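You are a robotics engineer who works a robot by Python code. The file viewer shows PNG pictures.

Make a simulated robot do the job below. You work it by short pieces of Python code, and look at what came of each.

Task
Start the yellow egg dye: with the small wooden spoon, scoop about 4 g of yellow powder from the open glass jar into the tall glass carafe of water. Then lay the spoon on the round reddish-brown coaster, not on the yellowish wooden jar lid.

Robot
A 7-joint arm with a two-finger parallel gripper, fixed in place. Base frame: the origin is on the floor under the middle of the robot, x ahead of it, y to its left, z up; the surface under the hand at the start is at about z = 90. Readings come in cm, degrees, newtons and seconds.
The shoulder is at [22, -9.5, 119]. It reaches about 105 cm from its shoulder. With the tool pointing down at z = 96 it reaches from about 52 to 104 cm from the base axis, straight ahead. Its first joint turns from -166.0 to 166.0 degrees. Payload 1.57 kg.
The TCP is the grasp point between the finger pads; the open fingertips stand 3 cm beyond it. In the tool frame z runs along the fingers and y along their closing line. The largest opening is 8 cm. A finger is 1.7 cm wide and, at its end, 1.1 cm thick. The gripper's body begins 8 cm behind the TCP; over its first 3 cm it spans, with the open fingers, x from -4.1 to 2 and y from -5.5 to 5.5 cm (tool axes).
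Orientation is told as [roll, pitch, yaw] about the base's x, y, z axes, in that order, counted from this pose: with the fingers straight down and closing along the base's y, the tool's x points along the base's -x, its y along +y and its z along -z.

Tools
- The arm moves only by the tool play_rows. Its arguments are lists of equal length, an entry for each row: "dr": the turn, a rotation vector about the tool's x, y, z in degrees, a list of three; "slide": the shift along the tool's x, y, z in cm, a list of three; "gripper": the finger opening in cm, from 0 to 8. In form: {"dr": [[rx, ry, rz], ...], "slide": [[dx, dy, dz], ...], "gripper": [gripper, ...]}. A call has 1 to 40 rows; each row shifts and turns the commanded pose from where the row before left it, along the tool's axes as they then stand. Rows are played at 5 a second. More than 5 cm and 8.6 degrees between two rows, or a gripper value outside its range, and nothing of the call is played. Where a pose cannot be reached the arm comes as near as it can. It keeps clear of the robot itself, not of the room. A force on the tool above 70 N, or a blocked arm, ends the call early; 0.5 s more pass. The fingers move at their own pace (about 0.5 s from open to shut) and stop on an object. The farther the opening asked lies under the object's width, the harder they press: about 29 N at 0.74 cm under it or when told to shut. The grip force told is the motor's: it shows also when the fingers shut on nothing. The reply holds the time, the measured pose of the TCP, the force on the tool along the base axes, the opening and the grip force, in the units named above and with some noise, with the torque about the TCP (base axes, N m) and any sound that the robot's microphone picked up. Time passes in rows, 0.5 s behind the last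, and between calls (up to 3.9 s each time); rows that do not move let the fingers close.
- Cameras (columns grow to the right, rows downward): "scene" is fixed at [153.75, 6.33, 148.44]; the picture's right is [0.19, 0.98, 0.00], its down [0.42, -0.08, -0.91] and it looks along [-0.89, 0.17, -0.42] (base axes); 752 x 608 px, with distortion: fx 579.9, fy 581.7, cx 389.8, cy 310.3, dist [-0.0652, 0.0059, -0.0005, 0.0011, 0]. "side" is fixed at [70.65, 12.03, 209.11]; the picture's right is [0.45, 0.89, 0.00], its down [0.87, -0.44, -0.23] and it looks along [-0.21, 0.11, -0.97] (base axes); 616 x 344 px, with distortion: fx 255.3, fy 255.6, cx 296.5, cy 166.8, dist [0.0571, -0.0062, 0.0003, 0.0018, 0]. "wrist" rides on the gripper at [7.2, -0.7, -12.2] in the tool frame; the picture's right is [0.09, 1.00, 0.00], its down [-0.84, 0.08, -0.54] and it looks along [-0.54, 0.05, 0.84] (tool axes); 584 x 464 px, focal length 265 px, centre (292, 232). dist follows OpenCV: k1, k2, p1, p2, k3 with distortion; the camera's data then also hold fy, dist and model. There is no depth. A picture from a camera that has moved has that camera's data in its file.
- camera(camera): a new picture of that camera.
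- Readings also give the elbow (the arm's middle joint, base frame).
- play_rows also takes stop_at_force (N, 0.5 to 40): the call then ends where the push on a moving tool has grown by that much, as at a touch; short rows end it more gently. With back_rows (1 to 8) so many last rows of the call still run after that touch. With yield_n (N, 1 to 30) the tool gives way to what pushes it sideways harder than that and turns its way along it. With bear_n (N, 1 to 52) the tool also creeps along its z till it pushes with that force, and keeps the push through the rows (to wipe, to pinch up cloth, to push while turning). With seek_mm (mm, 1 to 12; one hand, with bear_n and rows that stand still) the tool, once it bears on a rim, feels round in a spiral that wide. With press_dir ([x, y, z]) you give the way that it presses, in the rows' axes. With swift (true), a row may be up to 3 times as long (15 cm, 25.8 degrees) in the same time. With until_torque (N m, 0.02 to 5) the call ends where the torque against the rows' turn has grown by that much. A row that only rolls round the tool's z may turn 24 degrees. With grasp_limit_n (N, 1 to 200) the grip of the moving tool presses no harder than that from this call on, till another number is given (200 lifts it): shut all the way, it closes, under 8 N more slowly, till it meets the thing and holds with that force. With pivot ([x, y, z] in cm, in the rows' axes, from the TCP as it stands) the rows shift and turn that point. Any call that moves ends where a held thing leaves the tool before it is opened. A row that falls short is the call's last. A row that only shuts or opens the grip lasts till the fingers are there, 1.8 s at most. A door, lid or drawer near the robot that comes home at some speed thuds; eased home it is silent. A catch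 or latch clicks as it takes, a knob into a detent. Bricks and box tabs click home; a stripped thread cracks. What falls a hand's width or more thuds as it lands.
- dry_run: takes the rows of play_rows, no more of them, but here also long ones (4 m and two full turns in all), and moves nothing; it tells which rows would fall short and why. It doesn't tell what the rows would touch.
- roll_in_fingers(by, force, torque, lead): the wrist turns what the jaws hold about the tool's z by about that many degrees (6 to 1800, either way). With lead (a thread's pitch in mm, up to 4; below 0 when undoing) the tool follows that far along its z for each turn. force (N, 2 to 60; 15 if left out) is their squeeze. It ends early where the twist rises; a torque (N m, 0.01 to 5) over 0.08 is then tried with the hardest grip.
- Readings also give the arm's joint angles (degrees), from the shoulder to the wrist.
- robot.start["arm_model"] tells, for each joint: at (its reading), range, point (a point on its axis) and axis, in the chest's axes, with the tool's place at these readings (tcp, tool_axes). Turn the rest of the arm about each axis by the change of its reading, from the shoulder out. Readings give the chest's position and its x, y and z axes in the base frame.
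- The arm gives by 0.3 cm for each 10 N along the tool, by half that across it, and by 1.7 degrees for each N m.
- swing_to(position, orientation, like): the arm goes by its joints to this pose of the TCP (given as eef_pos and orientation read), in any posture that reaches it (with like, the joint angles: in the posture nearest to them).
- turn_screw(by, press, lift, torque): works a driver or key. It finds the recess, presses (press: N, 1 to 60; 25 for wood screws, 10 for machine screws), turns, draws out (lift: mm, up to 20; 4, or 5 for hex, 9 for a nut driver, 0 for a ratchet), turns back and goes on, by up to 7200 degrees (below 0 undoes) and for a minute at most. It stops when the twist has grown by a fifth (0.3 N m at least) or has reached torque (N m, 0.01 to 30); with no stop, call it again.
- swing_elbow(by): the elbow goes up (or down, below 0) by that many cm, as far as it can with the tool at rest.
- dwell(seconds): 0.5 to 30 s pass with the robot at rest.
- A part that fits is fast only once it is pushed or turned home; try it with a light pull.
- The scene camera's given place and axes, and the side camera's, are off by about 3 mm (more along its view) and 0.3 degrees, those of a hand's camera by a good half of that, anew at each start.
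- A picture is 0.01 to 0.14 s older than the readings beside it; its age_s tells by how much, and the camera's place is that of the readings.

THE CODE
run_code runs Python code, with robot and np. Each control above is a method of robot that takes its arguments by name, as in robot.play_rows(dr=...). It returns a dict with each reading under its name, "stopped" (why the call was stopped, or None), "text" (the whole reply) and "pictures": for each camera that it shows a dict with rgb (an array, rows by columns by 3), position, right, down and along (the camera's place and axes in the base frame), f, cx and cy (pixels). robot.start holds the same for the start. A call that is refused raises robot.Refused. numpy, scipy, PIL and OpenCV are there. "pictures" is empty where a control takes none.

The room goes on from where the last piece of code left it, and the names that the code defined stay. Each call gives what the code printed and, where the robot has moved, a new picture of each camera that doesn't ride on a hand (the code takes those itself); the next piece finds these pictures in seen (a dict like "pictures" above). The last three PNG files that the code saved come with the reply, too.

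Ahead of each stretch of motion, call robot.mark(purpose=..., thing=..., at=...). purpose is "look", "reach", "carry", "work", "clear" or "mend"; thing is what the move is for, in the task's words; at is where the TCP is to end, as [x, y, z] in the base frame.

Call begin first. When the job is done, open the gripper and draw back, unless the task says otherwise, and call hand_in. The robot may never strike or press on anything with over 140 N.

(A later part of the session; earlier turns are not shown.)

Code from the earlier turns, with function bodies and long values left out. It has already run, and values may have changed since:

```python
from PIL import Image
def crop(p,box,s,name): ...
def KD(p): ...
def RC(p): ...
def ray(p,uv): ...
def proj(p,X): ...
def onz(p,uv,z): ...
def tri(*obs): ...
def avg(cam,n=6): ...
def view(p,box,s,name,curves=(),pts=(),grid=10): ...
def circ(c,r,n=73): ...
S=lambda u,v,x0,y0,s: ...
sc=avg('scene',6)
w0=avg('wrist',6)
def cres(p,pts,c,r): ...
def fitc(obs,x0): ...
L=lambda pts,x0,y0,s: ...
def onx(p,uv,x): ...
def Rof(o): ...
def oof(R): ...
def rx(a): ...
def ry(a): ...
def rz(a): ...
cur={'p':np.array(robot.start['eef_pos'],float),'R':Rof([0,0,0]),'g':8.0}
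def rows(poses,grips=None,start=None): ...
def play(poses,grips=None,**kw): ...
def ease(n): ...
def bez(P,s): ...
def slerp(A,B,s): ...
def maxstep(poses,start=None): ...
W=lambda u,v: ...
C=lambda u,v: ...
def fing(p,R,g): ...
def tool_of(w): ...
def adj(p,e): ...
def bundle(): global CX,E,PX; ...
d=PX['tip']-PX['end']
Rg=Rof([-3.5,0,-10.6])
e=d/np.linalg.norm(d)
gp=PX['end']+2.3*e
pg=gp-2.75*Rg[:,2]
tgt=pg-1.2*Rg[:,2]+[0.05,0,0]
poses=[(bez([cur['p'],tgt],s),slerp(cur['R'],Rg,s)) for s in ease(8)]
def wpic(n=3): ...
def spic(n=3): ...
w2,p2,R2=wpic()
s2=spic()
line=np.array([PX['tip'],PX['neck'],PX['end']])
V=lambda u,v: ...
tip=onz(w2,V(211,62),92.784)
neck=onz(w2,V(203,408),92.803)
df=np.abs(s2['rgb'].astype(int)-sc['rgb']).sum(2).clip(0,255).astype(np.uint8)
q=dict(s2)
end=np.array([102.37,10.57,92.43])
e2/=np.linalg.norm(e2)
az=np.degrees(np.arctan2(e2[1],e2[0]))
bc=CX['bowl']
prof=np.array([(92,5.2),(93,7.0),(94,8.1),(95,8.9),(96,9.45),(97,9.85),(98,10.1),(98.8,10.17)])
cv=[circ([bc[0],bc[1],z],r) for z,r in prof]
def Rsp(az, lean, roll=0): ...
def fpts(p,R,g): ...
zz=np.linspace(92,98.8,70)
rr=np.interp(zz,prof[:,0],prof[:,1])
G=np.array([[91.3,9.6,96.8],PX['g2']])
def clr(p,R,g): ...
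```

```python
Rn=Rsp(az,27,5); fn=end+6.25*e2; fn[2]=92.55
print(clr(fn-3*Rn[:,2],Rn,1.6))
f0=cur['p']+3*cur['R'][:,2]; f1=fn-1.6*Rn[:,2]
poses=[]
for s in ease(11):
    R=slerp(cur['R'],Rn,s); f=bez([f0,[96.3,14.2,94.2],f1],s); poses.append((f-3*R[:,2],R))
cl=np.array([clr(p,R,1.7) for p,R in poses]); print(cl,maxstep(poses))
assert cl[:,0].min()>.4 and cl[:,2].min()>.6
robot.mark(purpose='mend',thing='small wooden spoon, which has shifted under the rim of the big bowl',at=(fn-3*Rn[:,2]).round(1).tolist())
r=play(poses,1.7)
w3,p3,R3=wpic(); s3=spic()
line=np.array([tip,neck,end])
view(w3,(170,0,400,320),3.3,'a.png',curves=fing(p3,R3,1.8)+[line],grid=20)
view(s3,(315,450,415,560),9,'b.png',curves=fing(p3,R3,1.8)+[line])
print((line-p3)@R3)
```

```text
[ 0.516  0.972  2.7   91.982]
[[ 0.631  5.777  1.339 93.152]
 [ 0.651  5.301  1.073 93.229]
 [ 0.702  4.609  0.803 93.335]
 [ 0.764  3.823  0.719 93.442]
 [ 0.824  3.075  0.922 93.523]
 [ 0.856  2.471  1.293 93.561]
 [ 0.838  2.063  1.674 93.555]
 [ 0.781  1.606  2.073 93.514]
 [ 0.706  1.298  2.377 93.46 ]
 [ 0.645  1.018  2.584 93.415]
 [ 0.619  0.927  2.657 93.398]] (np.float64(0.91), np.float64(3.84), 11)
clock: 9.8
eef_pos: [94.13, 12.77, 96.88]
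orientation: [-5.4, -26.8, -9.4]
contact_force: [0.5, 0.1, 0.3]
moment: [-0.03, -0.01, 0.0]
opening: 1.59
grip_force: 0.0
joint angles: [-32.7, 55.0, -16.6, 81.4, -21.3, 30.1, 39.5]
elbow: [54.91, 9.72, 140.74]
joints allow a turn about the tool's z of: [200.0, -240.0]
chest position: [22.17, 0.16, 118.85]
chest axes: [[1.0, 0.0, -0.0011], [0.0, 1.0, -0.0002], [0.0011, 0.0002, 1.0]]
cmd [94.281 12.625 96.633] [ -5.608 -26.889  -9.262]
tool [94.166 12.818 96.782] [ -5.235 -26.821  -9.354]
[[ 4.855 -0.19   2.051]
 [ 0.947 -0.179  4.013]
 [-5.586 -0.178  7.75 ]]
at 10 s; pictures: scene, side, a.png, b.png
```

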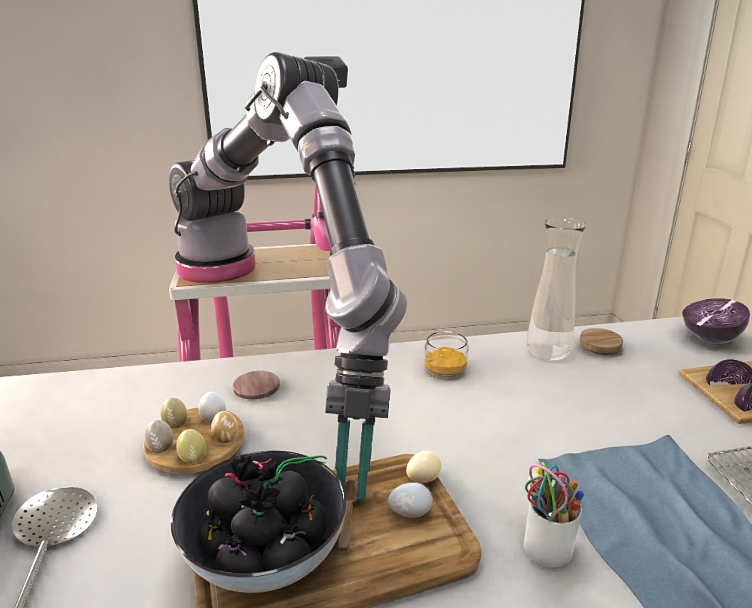

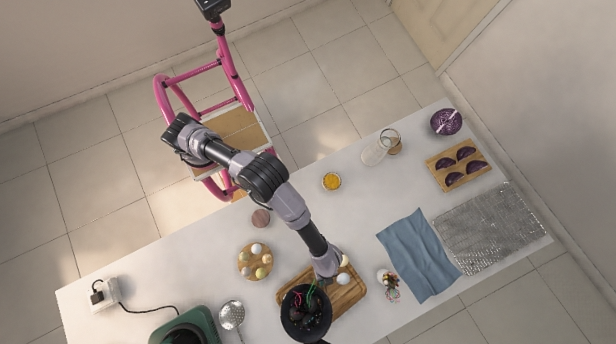

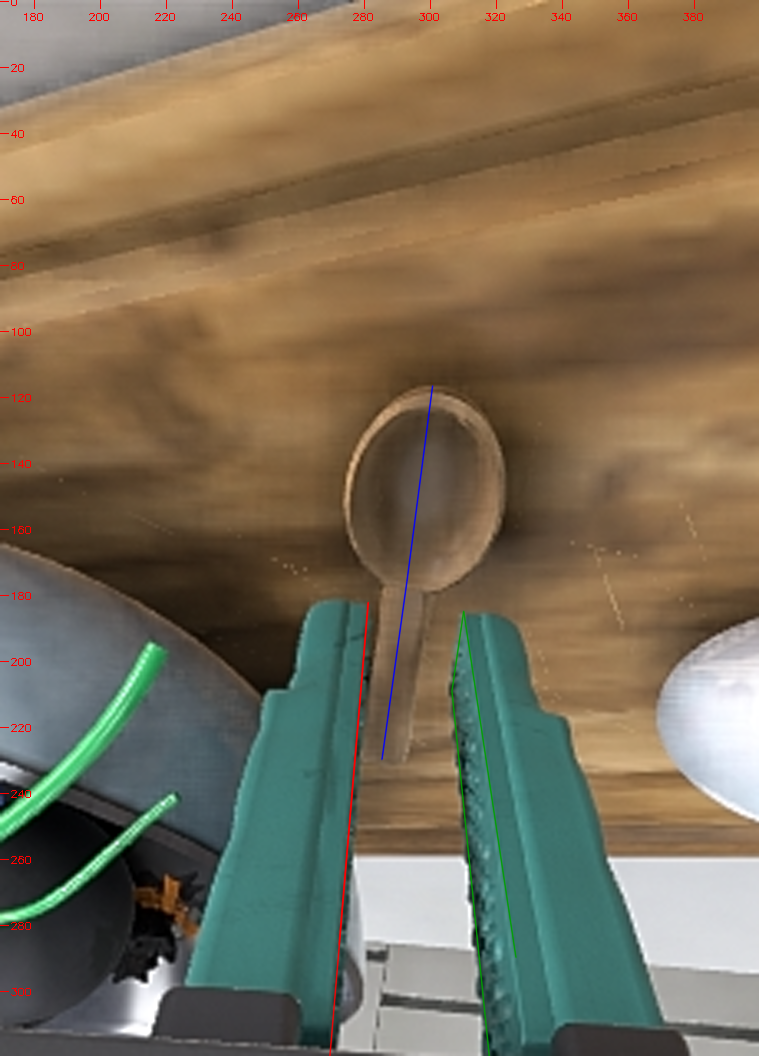

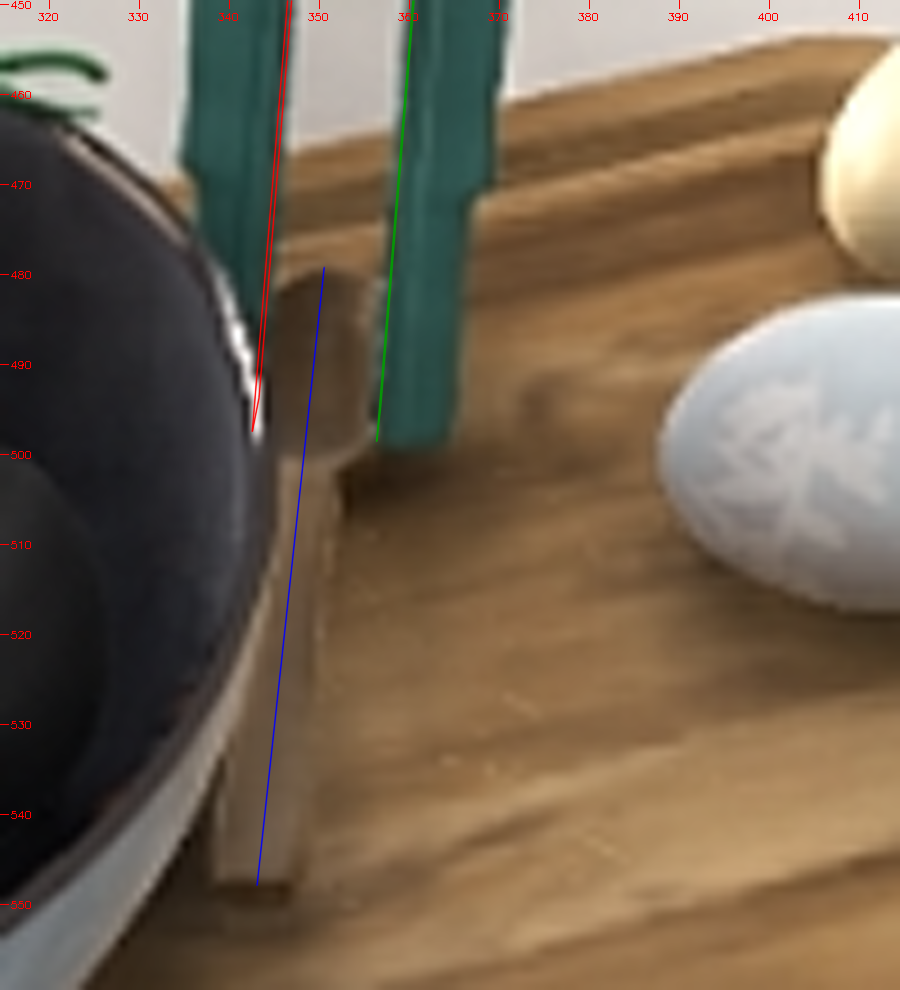

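```python
cur['p'],cur['R']=p3,R3
pn=fn-3*Rn[:,2]+[0,0.04,0]
poses=[(bez([cur['p'],pn],s),slerp(cur['R'],Rn,s)) for s in ease(5)]
r=play(poses,stop_at_force=4)
r=play([(cur['p'],cur['R'])]*2,0.0,grasp_limit_n=15)
w4,p4,R4=wpic(); s4=spic()
view(w4,(170,60,400,320),4,'a.png',curves=[line],grid=20)
view(s4,(315,450,415,560),9,'b.png',curves=[line])
print((line-p4)@R4)
```

```text
clock: 11.1
eef_pos: [94.85, 12.17, 95.2]
orientation: [-6.0, -26.6, -9.1]
contact_force: [-0.1, 0.3, 1.6]
moment: [0.05, -0.01, 0.0]
opening: 1.62
grip_force: 0.1
joint angles: [-31.9, 57.2, -16.5, 79.5, -21.3, 30.2, 39.2]
elbow: [55.43, 9.63, 139.35]
joints allow a turn about the tool's z of: [200.0, -240.0]
chest position: [22.17, 0.16, 118.85]
chest axes: [[1.0, 0.0, -0.0011], [0.0, 1.0, -0.0001], [0.0011, 0.0001, 1.0]]
cmd [94.967 12.395 95.213] [ -5.608 -26.889  -9.262]
clock: 12.3
eef_pos: [94.81, 12.13, 95.19]
orientation: [-5.9, -26.8, -9.1]
contact_force: [-0.3, -1.2, 1.4]
mean force: [0.13, 0.25, 1.67]
moment: [0.0, -0.06, -0.04]
opening: 0.95
grip_force: 17.6
joint angles: [-32.1, 57.2, -16.7, 79.7, -21.2, 29.8, 39.6]
elbow: [55.34, 10.01, 139.4]
joints allow a turn about the tool's z of: [200.0, -240.0]
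chest position: [22.17, 0.15, 118.85]
chest axes: [[1.0, 0.0, -0.0011], [0.0, 1.0, -0.0001], [0.0011, 0.0001, 1.0]]
cmd [94.967 12.395 95.213] [ -5.608 -26.889  -9.262]
tool [94.903 12.053 95.112] [ -5.925 -26.889  -9.249]
[[ 4.861  0.28   0.117]
 [ 0.956  0.307  2.084]
 [-5.573  0.34   5.829]]
at 12 s; pictures: scene, side, a.png, b.png
```

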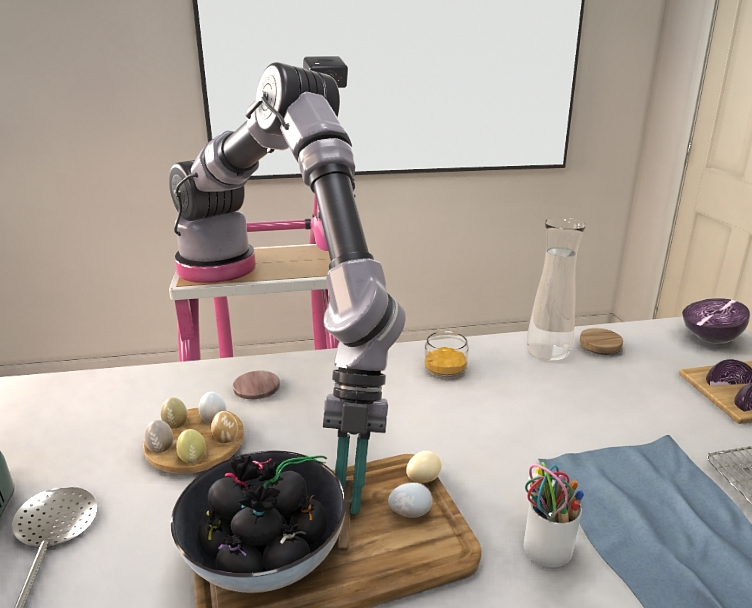

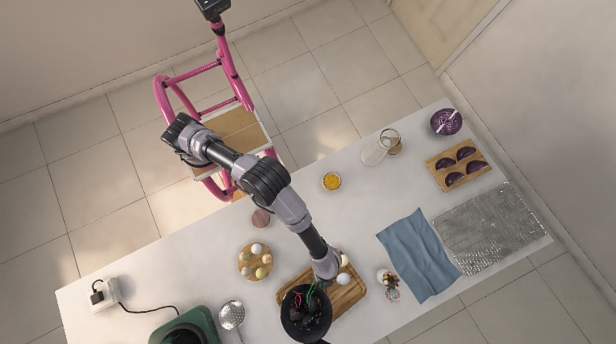

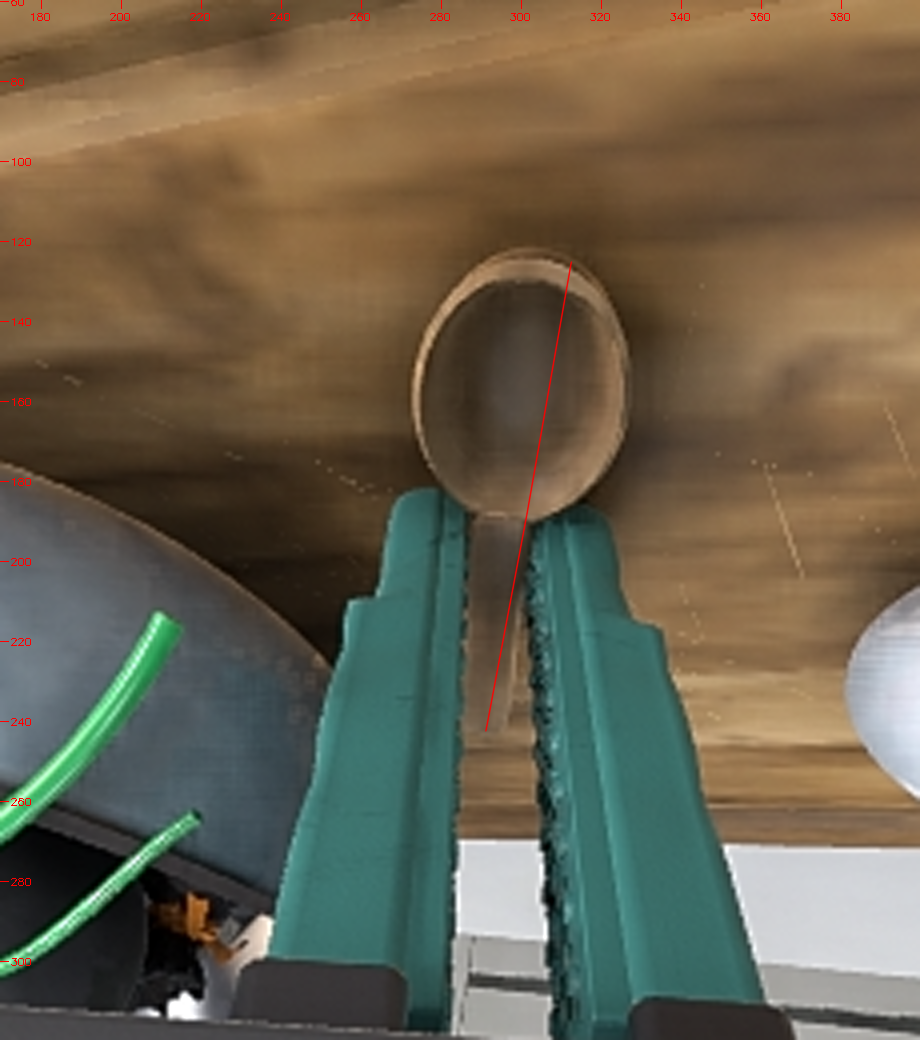

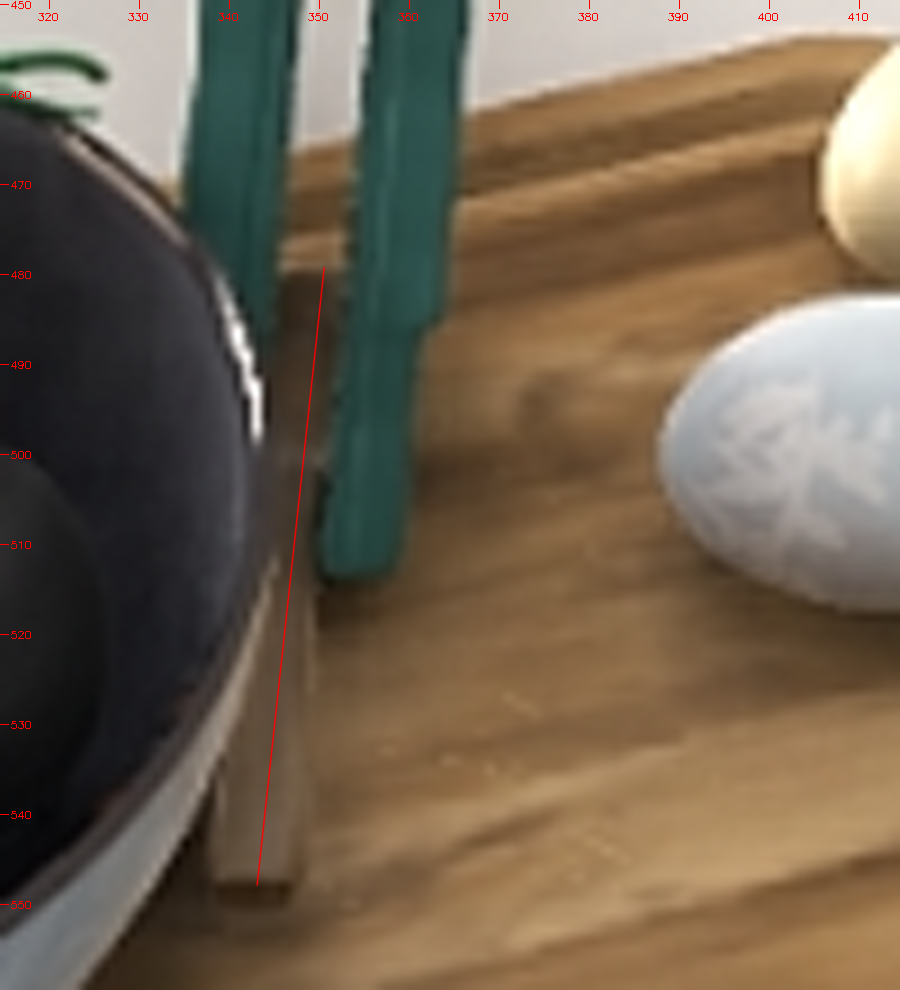

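```python
# restore the chain of commanded poses
pc=f1-3*Rn[:,2]; cur['p']=pc+Rn@(R3.T@(pn-p3)); cur['R']=Rn@R3.T@Rn; print(cur['p'],oof(cur['R']))
sca=adj(sc,E['sc']); print([onz(sca,uv,91.95) for uv in[(335,470),(370,461),(404,454)]])
Rt=Rsp(160,27,0); ft=np.array([74,19,90.5])
f0=cur['p']+3*cur['R'][:,2]
sp_t=(np.array([tip,neck,end,end+[-.14,-.68,0]])+[0,-.15,0]-p4)@R4
poses=[]
for s in ease(17):
    u=np.clip((s-.2)/.7,0,1); R=slerp(cur['R'],Rt,u*u*(3-2*u))
    f=bez([f0,[95,13,95.2],[86,15,97],[74,19,98.5],ft+[0,0,.9]],s); poses.append((f-3*R[:,2],R))
for p,R in poses[:12]:
    P=p+sp_t@R.T; print(clr(p,R,1.0),P[2],np.hypot(*(P[3,:2]-bc[:2]))-np.interp(P[3,2],zz,rr))
print(maxstep(poses))
robot.mark(purpose='mend',thing='small wooden spoon: set it on the free table to grip it by the handle',at=(ft-3*Rt[:,2]).round(1).tolist())
r=play(poses)
w5,p5,R5=wpic(); s5=spic()
view(w5,(170,60,400,320),4,'a.png',curves=[p5+sp_t[:3]@R5.T],grid=20)
view(s5,(330,385,410,465),12,'b.png',curves=[p5+sp_t[:3]@R5.T])
```

```text
[95.081 12.193 95.067] [ -5.981 -26.957  -9.168]
[array([87.45 , 11.134, 91.95 ]), array([86.395, 16.429, 91.95 ]), array([85.743, 21.7  , 91.95 ])]
[ 0.631  1.202  3.037 91.949] [102.503  10.61   92.489] 2.8762407019087464
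[ 0.725  1.27   2.982 92.225] [102.316  10.749  92.765] 2.4694073737701796
[ 0.98   1.379  2.889 92.659] [101.894  10.988  93.198] 1.9746869917607128
[ 1.54   1.625  2.817 93.215] [101.103  11.338  93.754] 1.6012836950635148
[ 2.361  2.142  3.052 93.847] [99.82  11.811 94.386] 1.4633296765386756
[ 3.549  2.381  4.124 94.504] [97.97  12.389 95.04 ] 1.765253557110503
[ 5.401  3.297  6.159 95.123] [95.572 13.035 95.648] 2.781656485017267
[ 7.821  5.698  8.915 95.621] [92.757 13.734 96.126] 4.482867462368761
[10.621  8.653 12.007 95.906] [89.756 14.457 96.385] 6.762252942055515
[13.449 11.605 15.046 95.896] [86.853 15.161 96.344] 9.289408323815163
[15.986 14.212 17.701 95.54 ] [84.325 15.794 95.961] 11.76196780979116
[18.021 16.27  19.755 94.848] [82.371 16.31  95.25 ] 13.997909690689646
(np.float64(3.1), np.float64(1.87), 17)
clock: 16.0
eef_pos: [72.4, 19.36, 94.17]
orientation: [-0.2, -26.8, -19.8]
contact_force: [0.5, 0.1, 0.2]
moment: [0.02, -0.01, 0.04]
opening: 0.96
grip_force: 18.0
joint angles: [-62.0, 47.8, -30.4, 112.7, -12.4, 12.8, 68.5]
elbow: [39.83, 20.05, 145.6]
joints allow a turn about the tool's z of: [190.0, -290.0]
chest position: [22.09, 0.11, 118.94]
chest axes: [[1.0, 0.0, -0.0009], [0.0, 1.0, -0.0004], [0.0009, 0.0004, 1.0]]
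cmd [72.72  19.466 94.073] [  0. -27. -20.]
tool [72.556 19.4   94.091] [ -0.297 -26.929 -19.882]
at 16 s; pictures: scene, side, a.png, b.png
```

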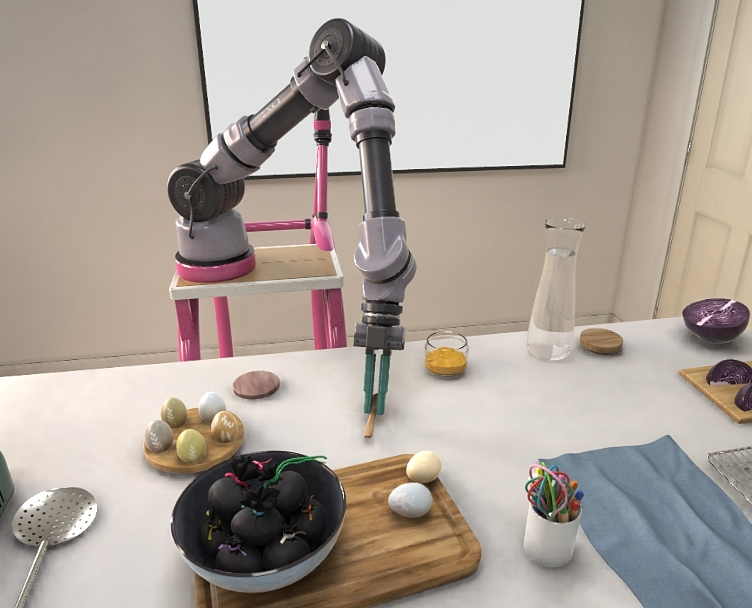

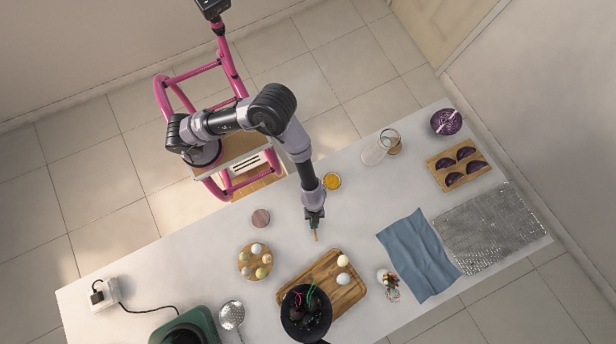

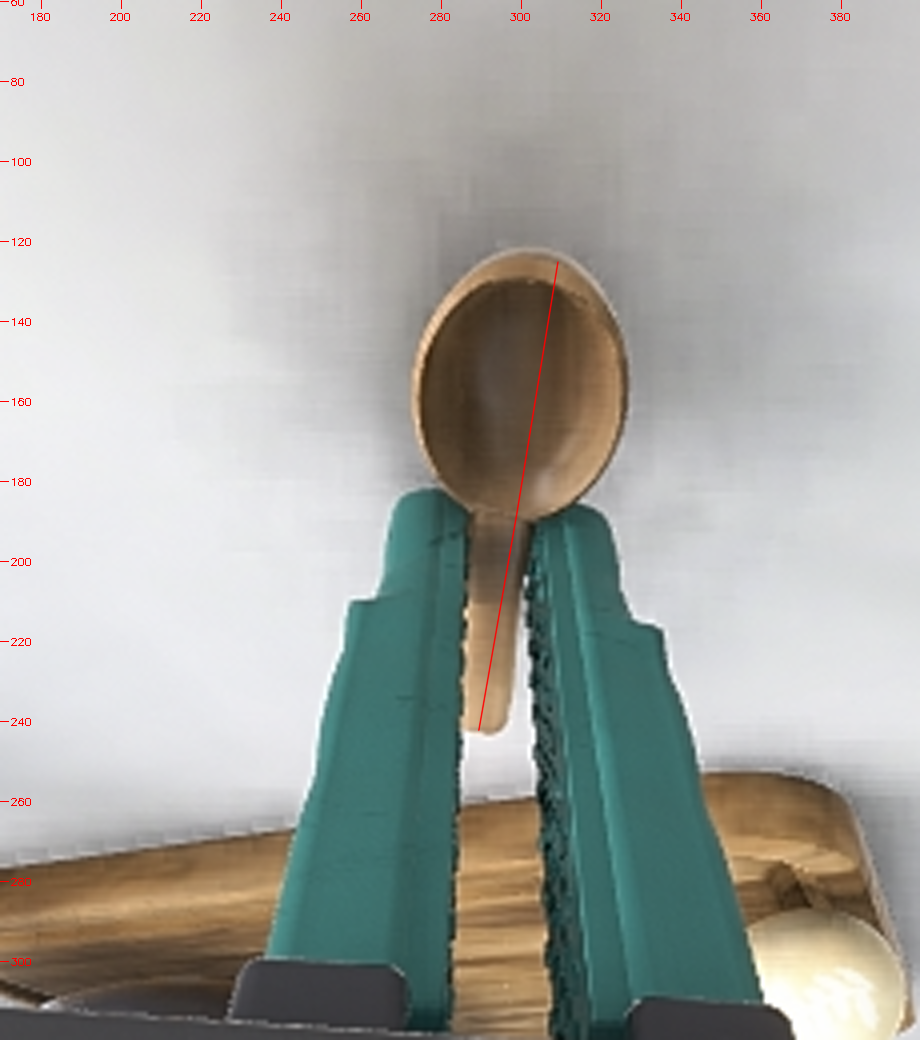

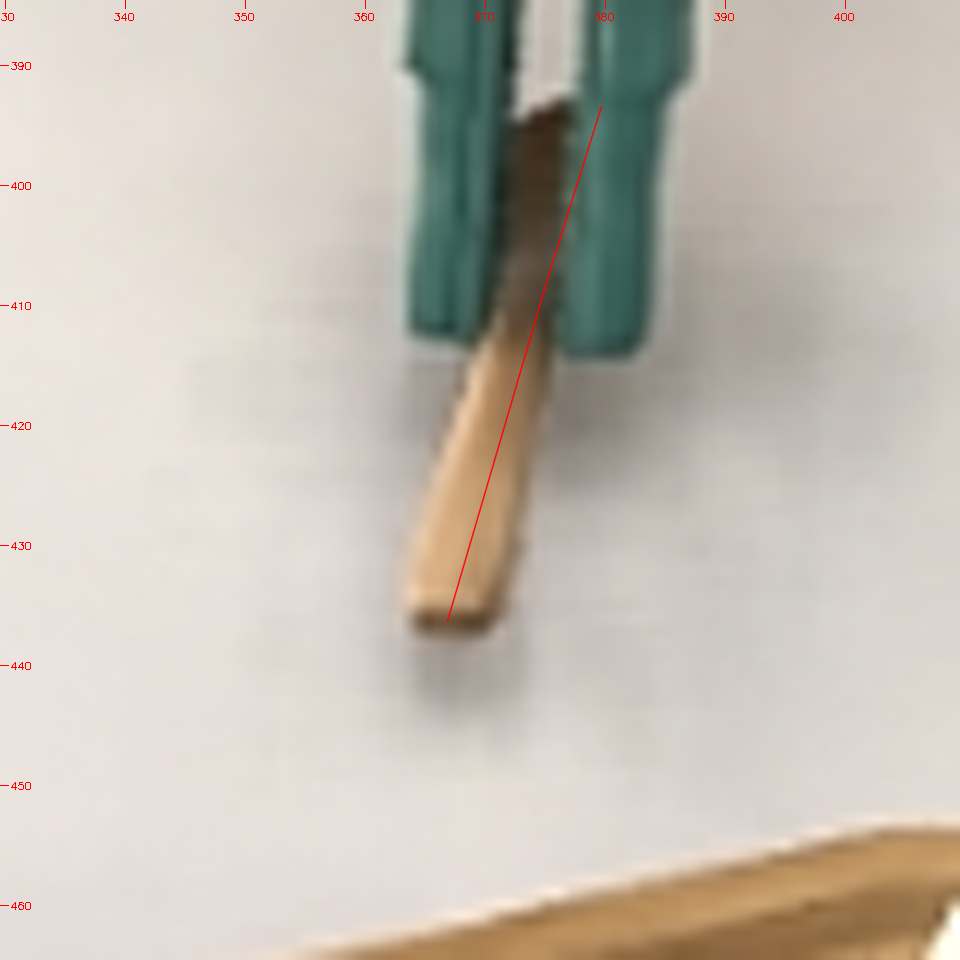

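```python
print(clr(p4,R4,.95),clr(p5,R5,.95))
pa=cur['p'].copy()
poses=[(pa-[0,0,dz],cur['R']) for dz in(.25,.5,.7,.85,.97,1.07)]
r=play(poses,stop_at_force=3)
r=play([(cur['p'],cur['R'])],2.4)
w6,p6,R6=wpic(); s6=spic()
print(clr(p6,R6,2.3))
view(w6,(170,60,400,320),4,'a.png',grid=20)
view(s6,(330,385,410,465),12,'b.png')
```

```text
[ 0.576  1.015  3.217 91.903] [21.312 19.511 22.703 91.015]
clock: 18.0
eef_pos: [72.45, 19.54, 93.25]
orientation: [-0.2, -26.8, -19.8]
contact_force: [0.1, 0.9, 1.1]
moment: [0.0, 0.0, 0.01]
opening: 0.96
grip_force: 17.4
joint angles: [-62.0, 49.0, -30.3, 112.5, -11.8, 11.8, 69.0]
elbow: [40.0, 20.35, 144.88]
joints allow a turn about the tool's z of: [190.0, -290.0]
chest position: [22.09, 0.11, 118.94]
chest axes: [[1.0, 0.0, -0.0009], [0.0, 1.0, -0.0004], [0.0009, 0.0004, 1.0]]
stopped in row 6: the force on the tool changed by as much as was asked; the commanded pose now lies on the row's line, as far along as the tool got
cmd [72.45 19.54 93.25] [ -0.2 -26.8 -19.8]
clock: 18.5
eef_pos: [72.54, 19.54, 93.23]
orientation: [-0.3, -26.8, -19.8]
contact_force: [-0.2, -0.3, -0.1]
mean force: [0.06, 0.41, 0.24]
moment: [-0.01, 0.01, 0.04]
opening: 2.36
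grip_force: 0.1
joint angles: [-62.0, 49.1, -30.3, 112.4, -11.8, 11.9, 69.0]
elbow: [40.21, 20.55, 144.88]
joints allow a turn about the tool's z of: [190.0, -290.0]
chest position: [22.09, 0.11, 118.94]
chest axes: [[1.0, 0.0, -0.0009], [0.0, 1.0, -0.0004], [0.0009, 0.0004, 1.0]]
cmd [72.45 19.54 93.25] [ -0.2 -26.8 -19.8]
tool [72.523 19.6   93.155] [ -0.221 -26.893 -19.768]
[21.562 19.84  22.627 90.078]
at 19 s; pictures: scene, side, a.png, b.png
```

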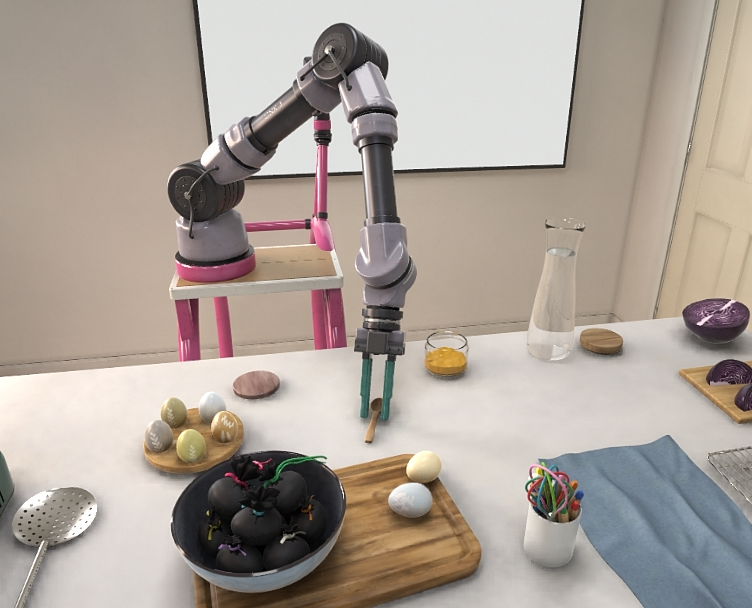

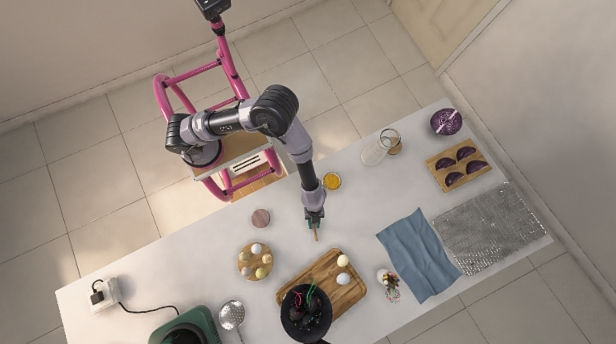

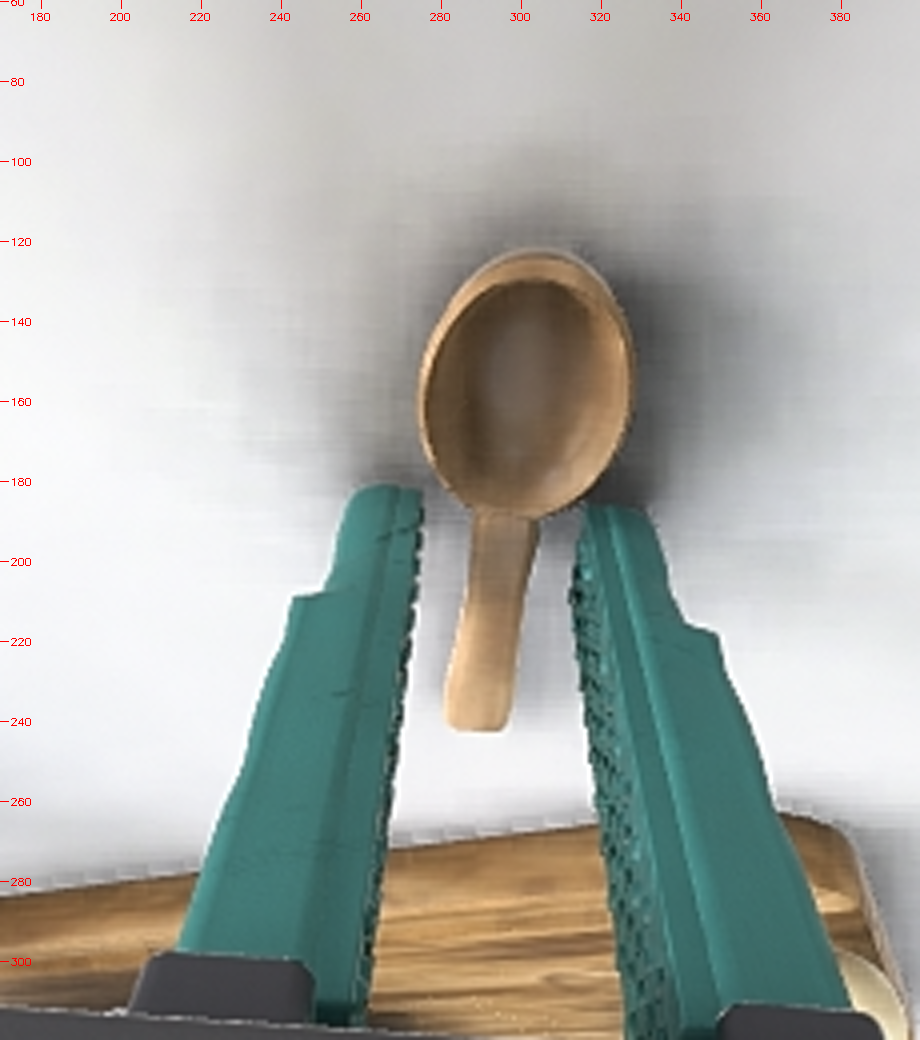

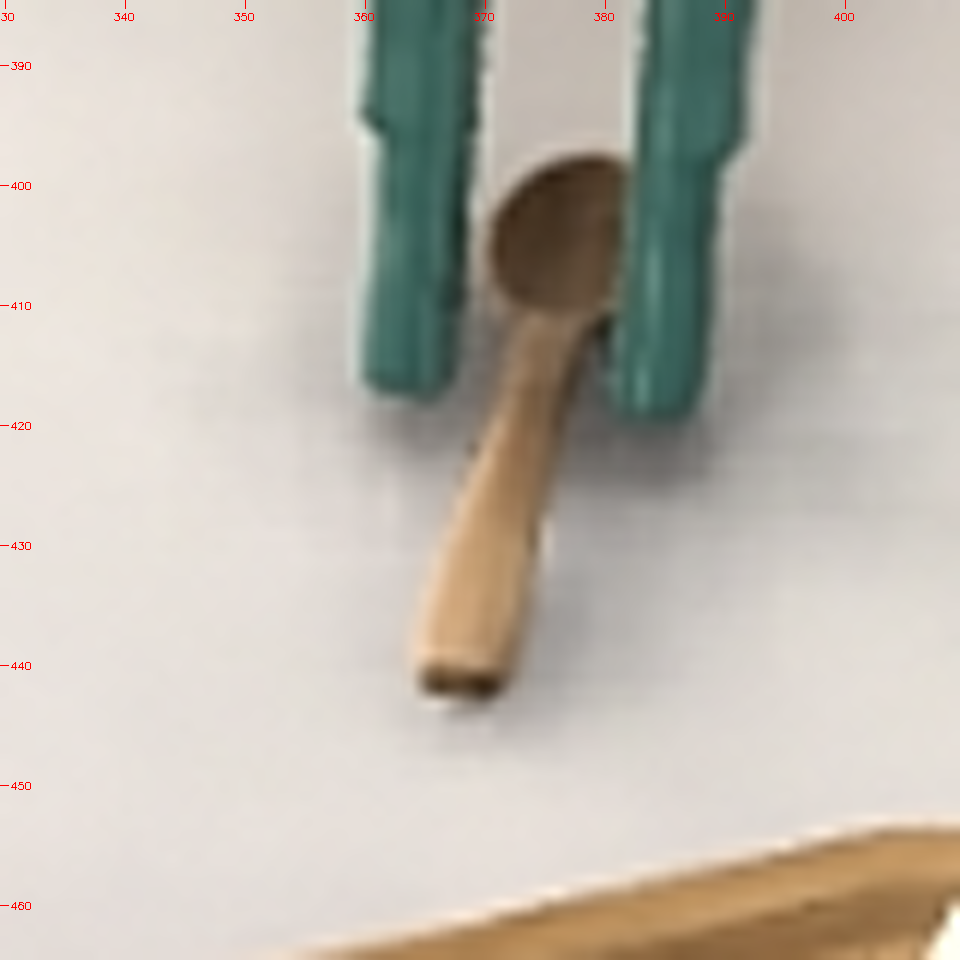

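```python
U=lambda u,v:S(u,v,170,60,4)
tip=onz(w6,U(541,247),90.92); neck=onz(w6,U(507,514),90.92); end=onz(w6,U(476,731),90.55); print(tip,neck,end,np.linalg.norm(tip-end))
print(tri((w6,U(541,247)),(s6,S(603,154,330,385,12))),tri((w6,U(507,514)),(s6,S(556,314,330,385,12))),tri((w6,U(476,731)),(s6,S(462,668,330,385,12))))
e3=tip-end; e3[2]=0; e3/=np.linalg.norm(e3); az=np.degrees(np.arctan2(e3[1],e3[0])); print(az)
BETA=15
Rh=Rsp(az,-BETA,0); fh=neck-5.35*e3; fh[2]=90.05+.22
f0=cur['p']+3*cur['R'][:,2]
poses=[]
for s in ease(12):
    R=slerp(cur['R'],Rh,s); f=bez([f0,f0+[0,0,.9]-.8*e3,fh+[0,0,.6]],s); poses.append((f-3*R[:,2],R))
print(maxstep(poses),robot.dry_run(**rows(poses))['text'])
robot.mark(purpose='reach',thing='handle of the small wooden spoon',at=(fh-3*Rh[:,2]).round(1).tolist())
r=play(poses)
w7,p7,R7=wpic(); s7=spic()
line=np.array([tip,neck,end]);print((line-p7)@R7, clr(p7,R7,2.3))
view(w7,(200,0,400,260),4,'a.png',curves=[line],grid=20)
view(s7,(330,385,410,465),12,'b.png',curves=[line])
```

```text
[68.286 21.037 90.92 ] [72.58  19.592 90.92 ] [79.64  17.166 90.55 ] 12.002075496091408
(array([68.39, 21.02, 90.78]), [array([0.1, 0. ]), array([-0.1, -0. ])]) (array([72.53, 19.62, 90.97]), [array([0.2, 0. ]), array([-0.1, -0. ])]) (array([79.67, 17.16, 90.53]), [array([0., 0.]), array([-0., -0.])])
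161.17532980521906
(np.float64(0.87), np.float64(5.41), 12) every row is in reach
clock: 21.3
eef_pos: [78.38, 17.5, 93.85]
orientation: [0.2, 15.0, -19.0]
contact_force: [1.3, 1.1, -0.4]
moment: [0.01, 0.0, -0.03]
opening: 2.36
grip_force: 0.1
joint angles: [-17.8, 54.2, 6.9, 83.3, -11.7, 63.1, 20.8]
elbow: [57.7, 2.74, 140.87]
joints allow a turn about the tool's z of: [240.0, -220.0]
chest position: [22.12, 0.06, 118.94]
chest axes: [[1.0, -0.0001, -0.0012], [0.0001, 1.0, 0.0], [0.0012, 0.0, 1.0]]
cmd [78.379 17.616 93.768] [ -0.     15.    -18.825]
tool [78.432 17.653 93.608] [  0.158  14.927 -19.044]
[[ 9.642 -0.126  5.352]
 [ 5.264 -0.087  4.185]
 [-2.045 -0.073  2.619]] [13.643 12.619 16.174 90.479]
at 21 s; pictures: scene, side, a.png, b.png
```

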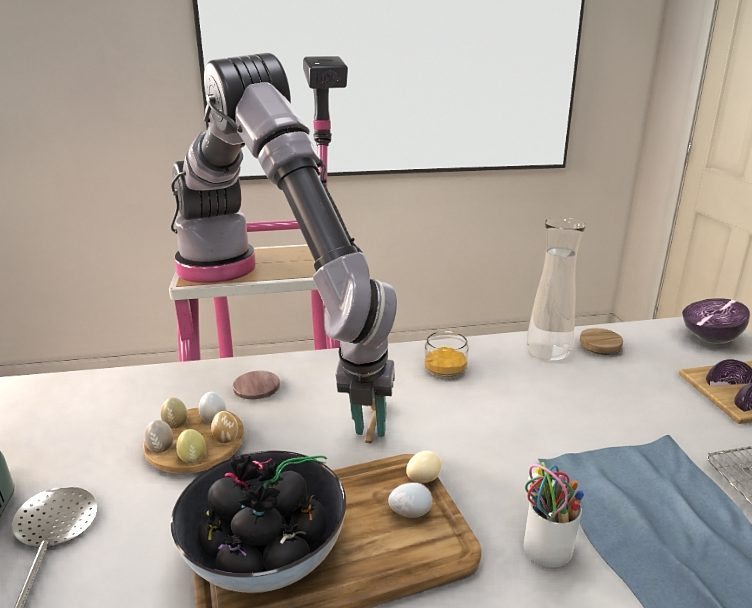

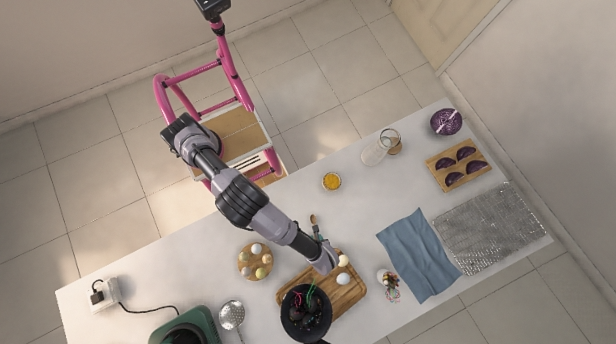

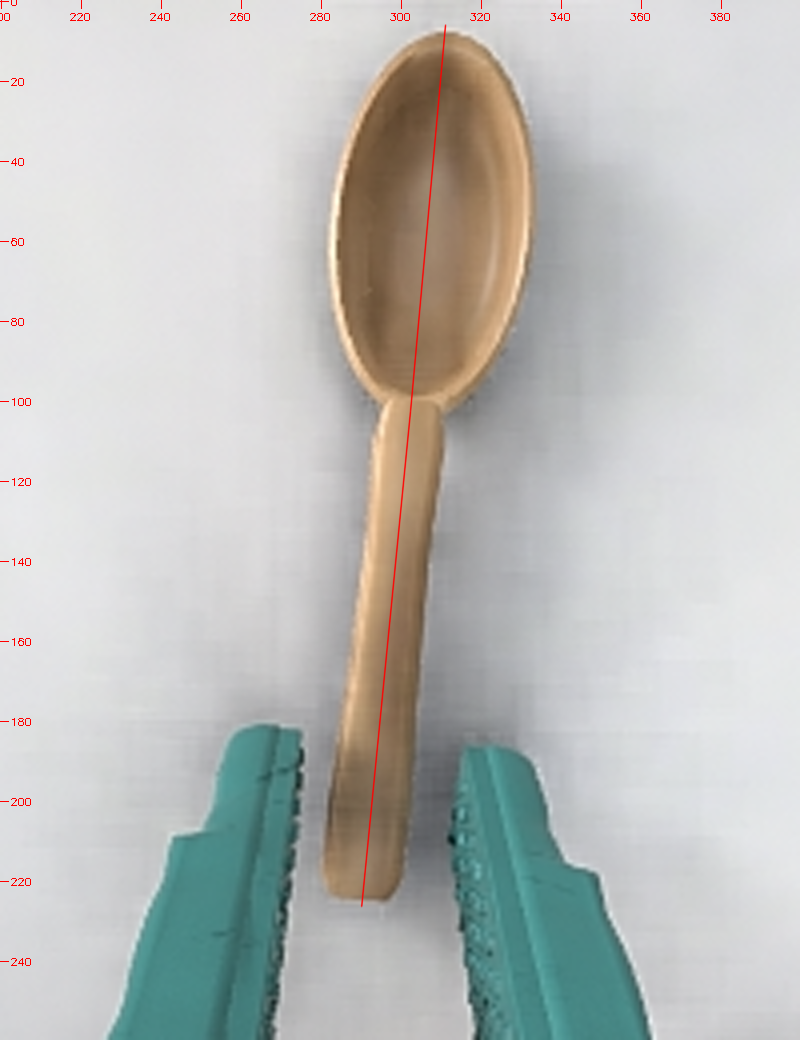

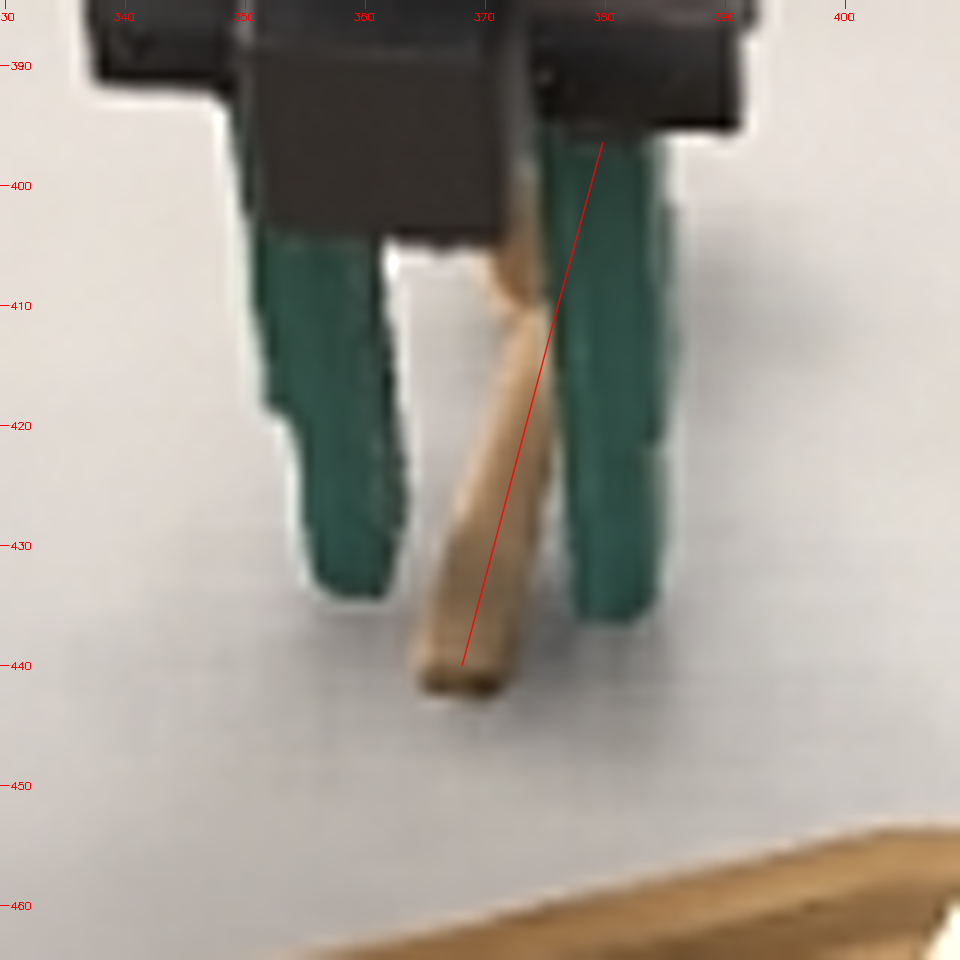

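```python
pa=cur['p'].copy(); pb=pa-[0,0,.47]-.07*cur['R'][:,1]
r=play([(bez([pa,pb],s),cur['R']) for s in ease(3)],stop_at_force=4)
r=play([(cur['p'],cur['R'])]*2,0.0,grasp_limit_n=28)
w8,p8,R8=wpic(); s8=spic()
print((line-p8)@R8, clr(p8,R8,1.3))
view(w8,(200,0,400,260),4,'a.png',curves=[line],grid=20)
view(s8,(330,385,410,465),12,'b.png',curves=[line])
```

```text
clock: 22.3
eef_pos: [78.43, 17.44, 93.34]
orientation: [0.2, 14.9, -19.0]
contact_force: [-0.1, -0.1, 0.0]
moment: [0.0, 0.0, 0.03]
opening: 2.36
grip_force: 0.0
joint angles: [-17.8, 54.6, 6.9, 83.4, -11.6, 62.6, 20.8]
elbow: [57.89, 2.6, 141.14]
joints allow a turn about the tool's z of: [240.0, -220.0]
chest position: [22.12, 0.06, 118.94]
chest axes: [[1.0, 0.0, -0.0011], [0.0, 1.0, 0.0], [0.0011, 0.0, 1.0]]
cmd [78.356 17.549 93.298] [ -0.     15.    -18.825]
clock: 23.3
eef_pos: [78.44, 17.46, 93.3]
orientation: [0.2, 15.0, -19.0]
contact_force: [-0.1, 0.0, -0.8]
mean force: [0.08, -0.12, -0.2]
moment: [0.0, -0.06, -0.01]
opening: 1.21
grip_force: 28.9
joint angles: [-17.8, 54.7, 6.9, 83.3, -11.6, 62.6, 20.8]
elbow: [57.76, 2.31, 140.76]
joints allow a turn about the tool's z of: [240.0, -220.0]
chest position: [22.11, 0.06, 118.94]
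chest axes: [[1.0, 0.0, -0.0011], [0.0, 1.0, 0.0], [0.0011, 0.0, 1.0]]
cmd [78.356 17.549 93.298] [ -0.     15.    -18.825]
tool [78.591 17.443 93.221] [  0.172  14.89  -19.043]
[[ 9.957  0.02   5.028]
 [ 5.578  0.059  3.864]
 [-1.732  0.074  2.303]] [13.464 12.337 16.099 90.092]
at 23 s; pictures: scene, side, a.png, b.png
```

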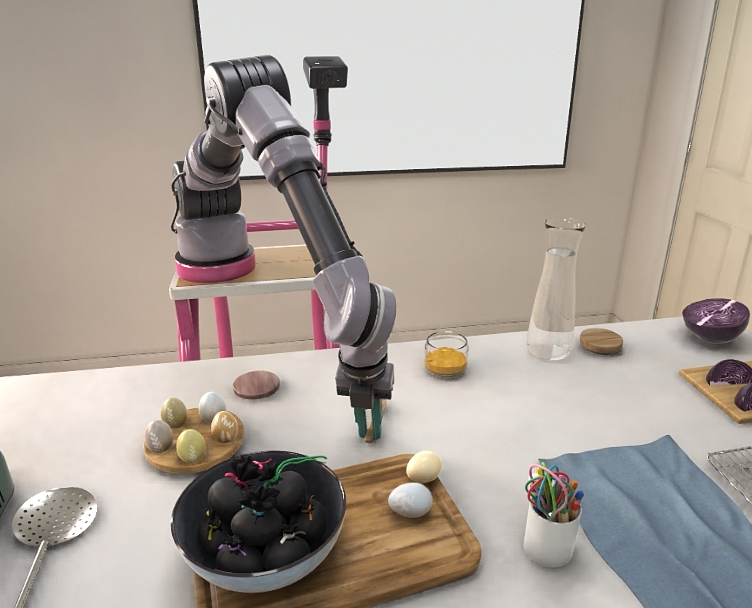

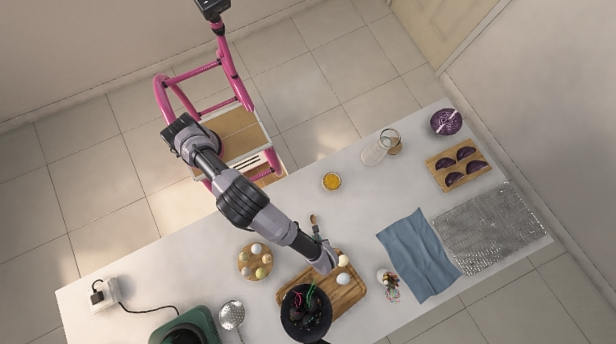

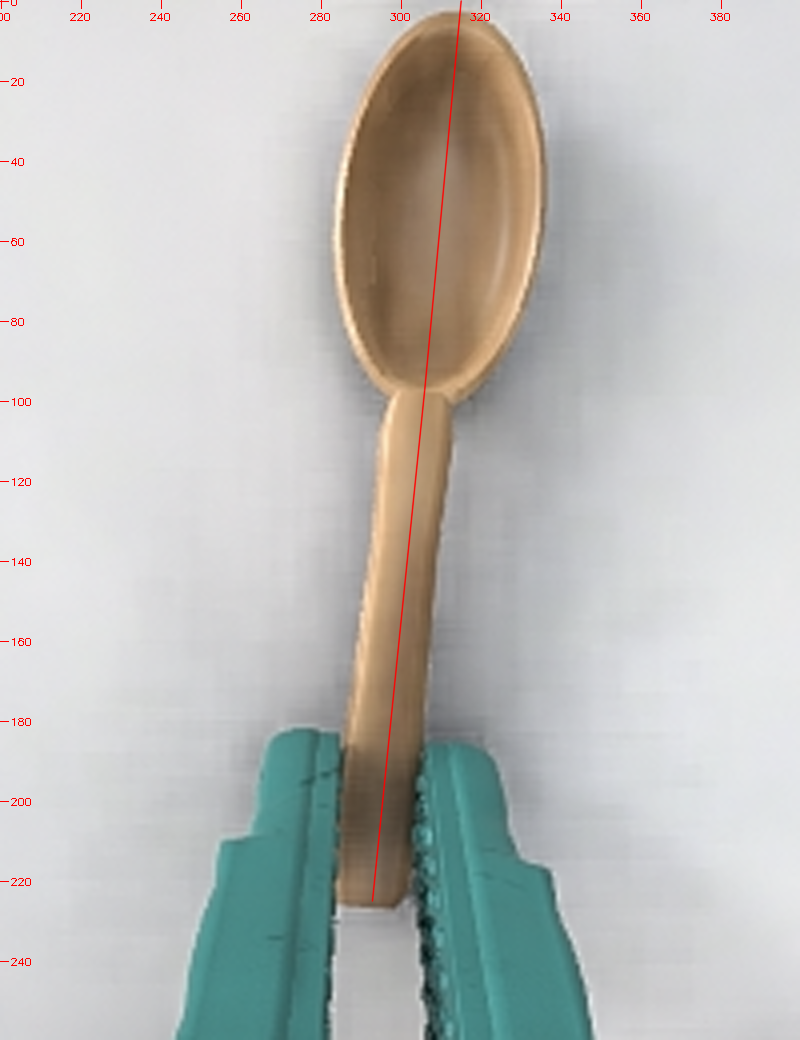

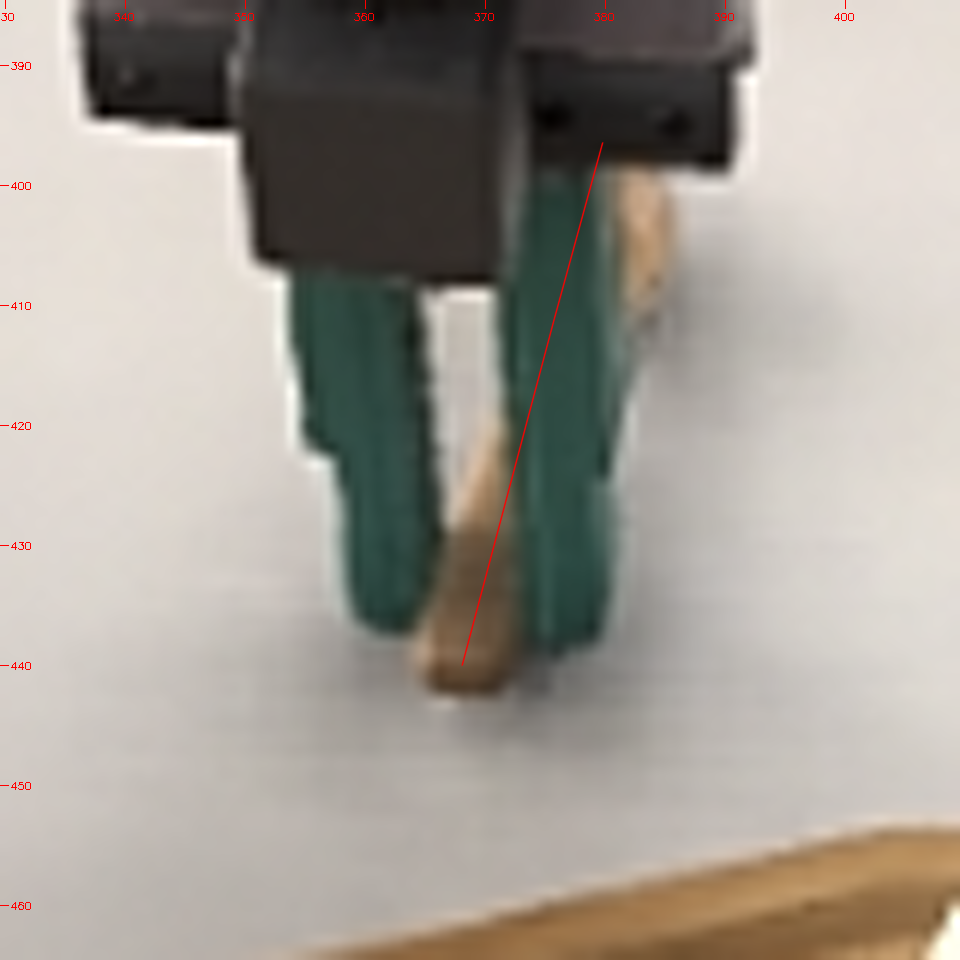

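```python
Y=lambda u,v:S(u,v,200,0,4)
print(tri((w6,U(541,247)),(w7,Y(448,31)),(s6,S(603,154,330,385,12))))
print(tri((w6,U(540,277)),(w7,Y(447,45))))
print(tri((w6,U(507,514)),(w7,Y(412,397))))
print(tri((w6,U(476,731)),(w7,Y(360,900))))
J=CX['jar']
cv=[circ(J[:3],J[3]),circ([J[0],J[1],92.3],3.95),circ([J[0],J[1],90.5],3.85),circ([J[0],J[1],90.05],3.7)]
view(sca,(415,320,480,385),16,'a.png',curves=cv)
view(adj(w0,E['w']),(360,85,450,175),11,'b.png',curves=cv)
for v in(755,860,880,905): print(v,onx(sca,S(520,v,415,320,16),J[0]+3.9*.955))
```

```text
(array([68.35, 21.04, 90.8 ]), [array([ 0.5, -0.5]), array([-0.6,  1. ]), array([ 0. , -0.2])])
(array([68.56, 20.98, 91.07]), [array([0.2, 0. ]), array([-0.2, -0. ])])
(array([72.43, 19.64, 91.05]), [array([0.1, 0. ]), array([-0.1, -0. ])])
(array([79.51, 17.19, 90.62]), [array([-0.2, -0. ]), array([0.2, 0. ])])
755 [63.208 34.74  92.552]
860 [63.208 34.808 91.114]
880 [63.208 34.821 90.838]
905 [63.208 34.838 90.492]
at 23 s; pictures: a.png, b.png
```

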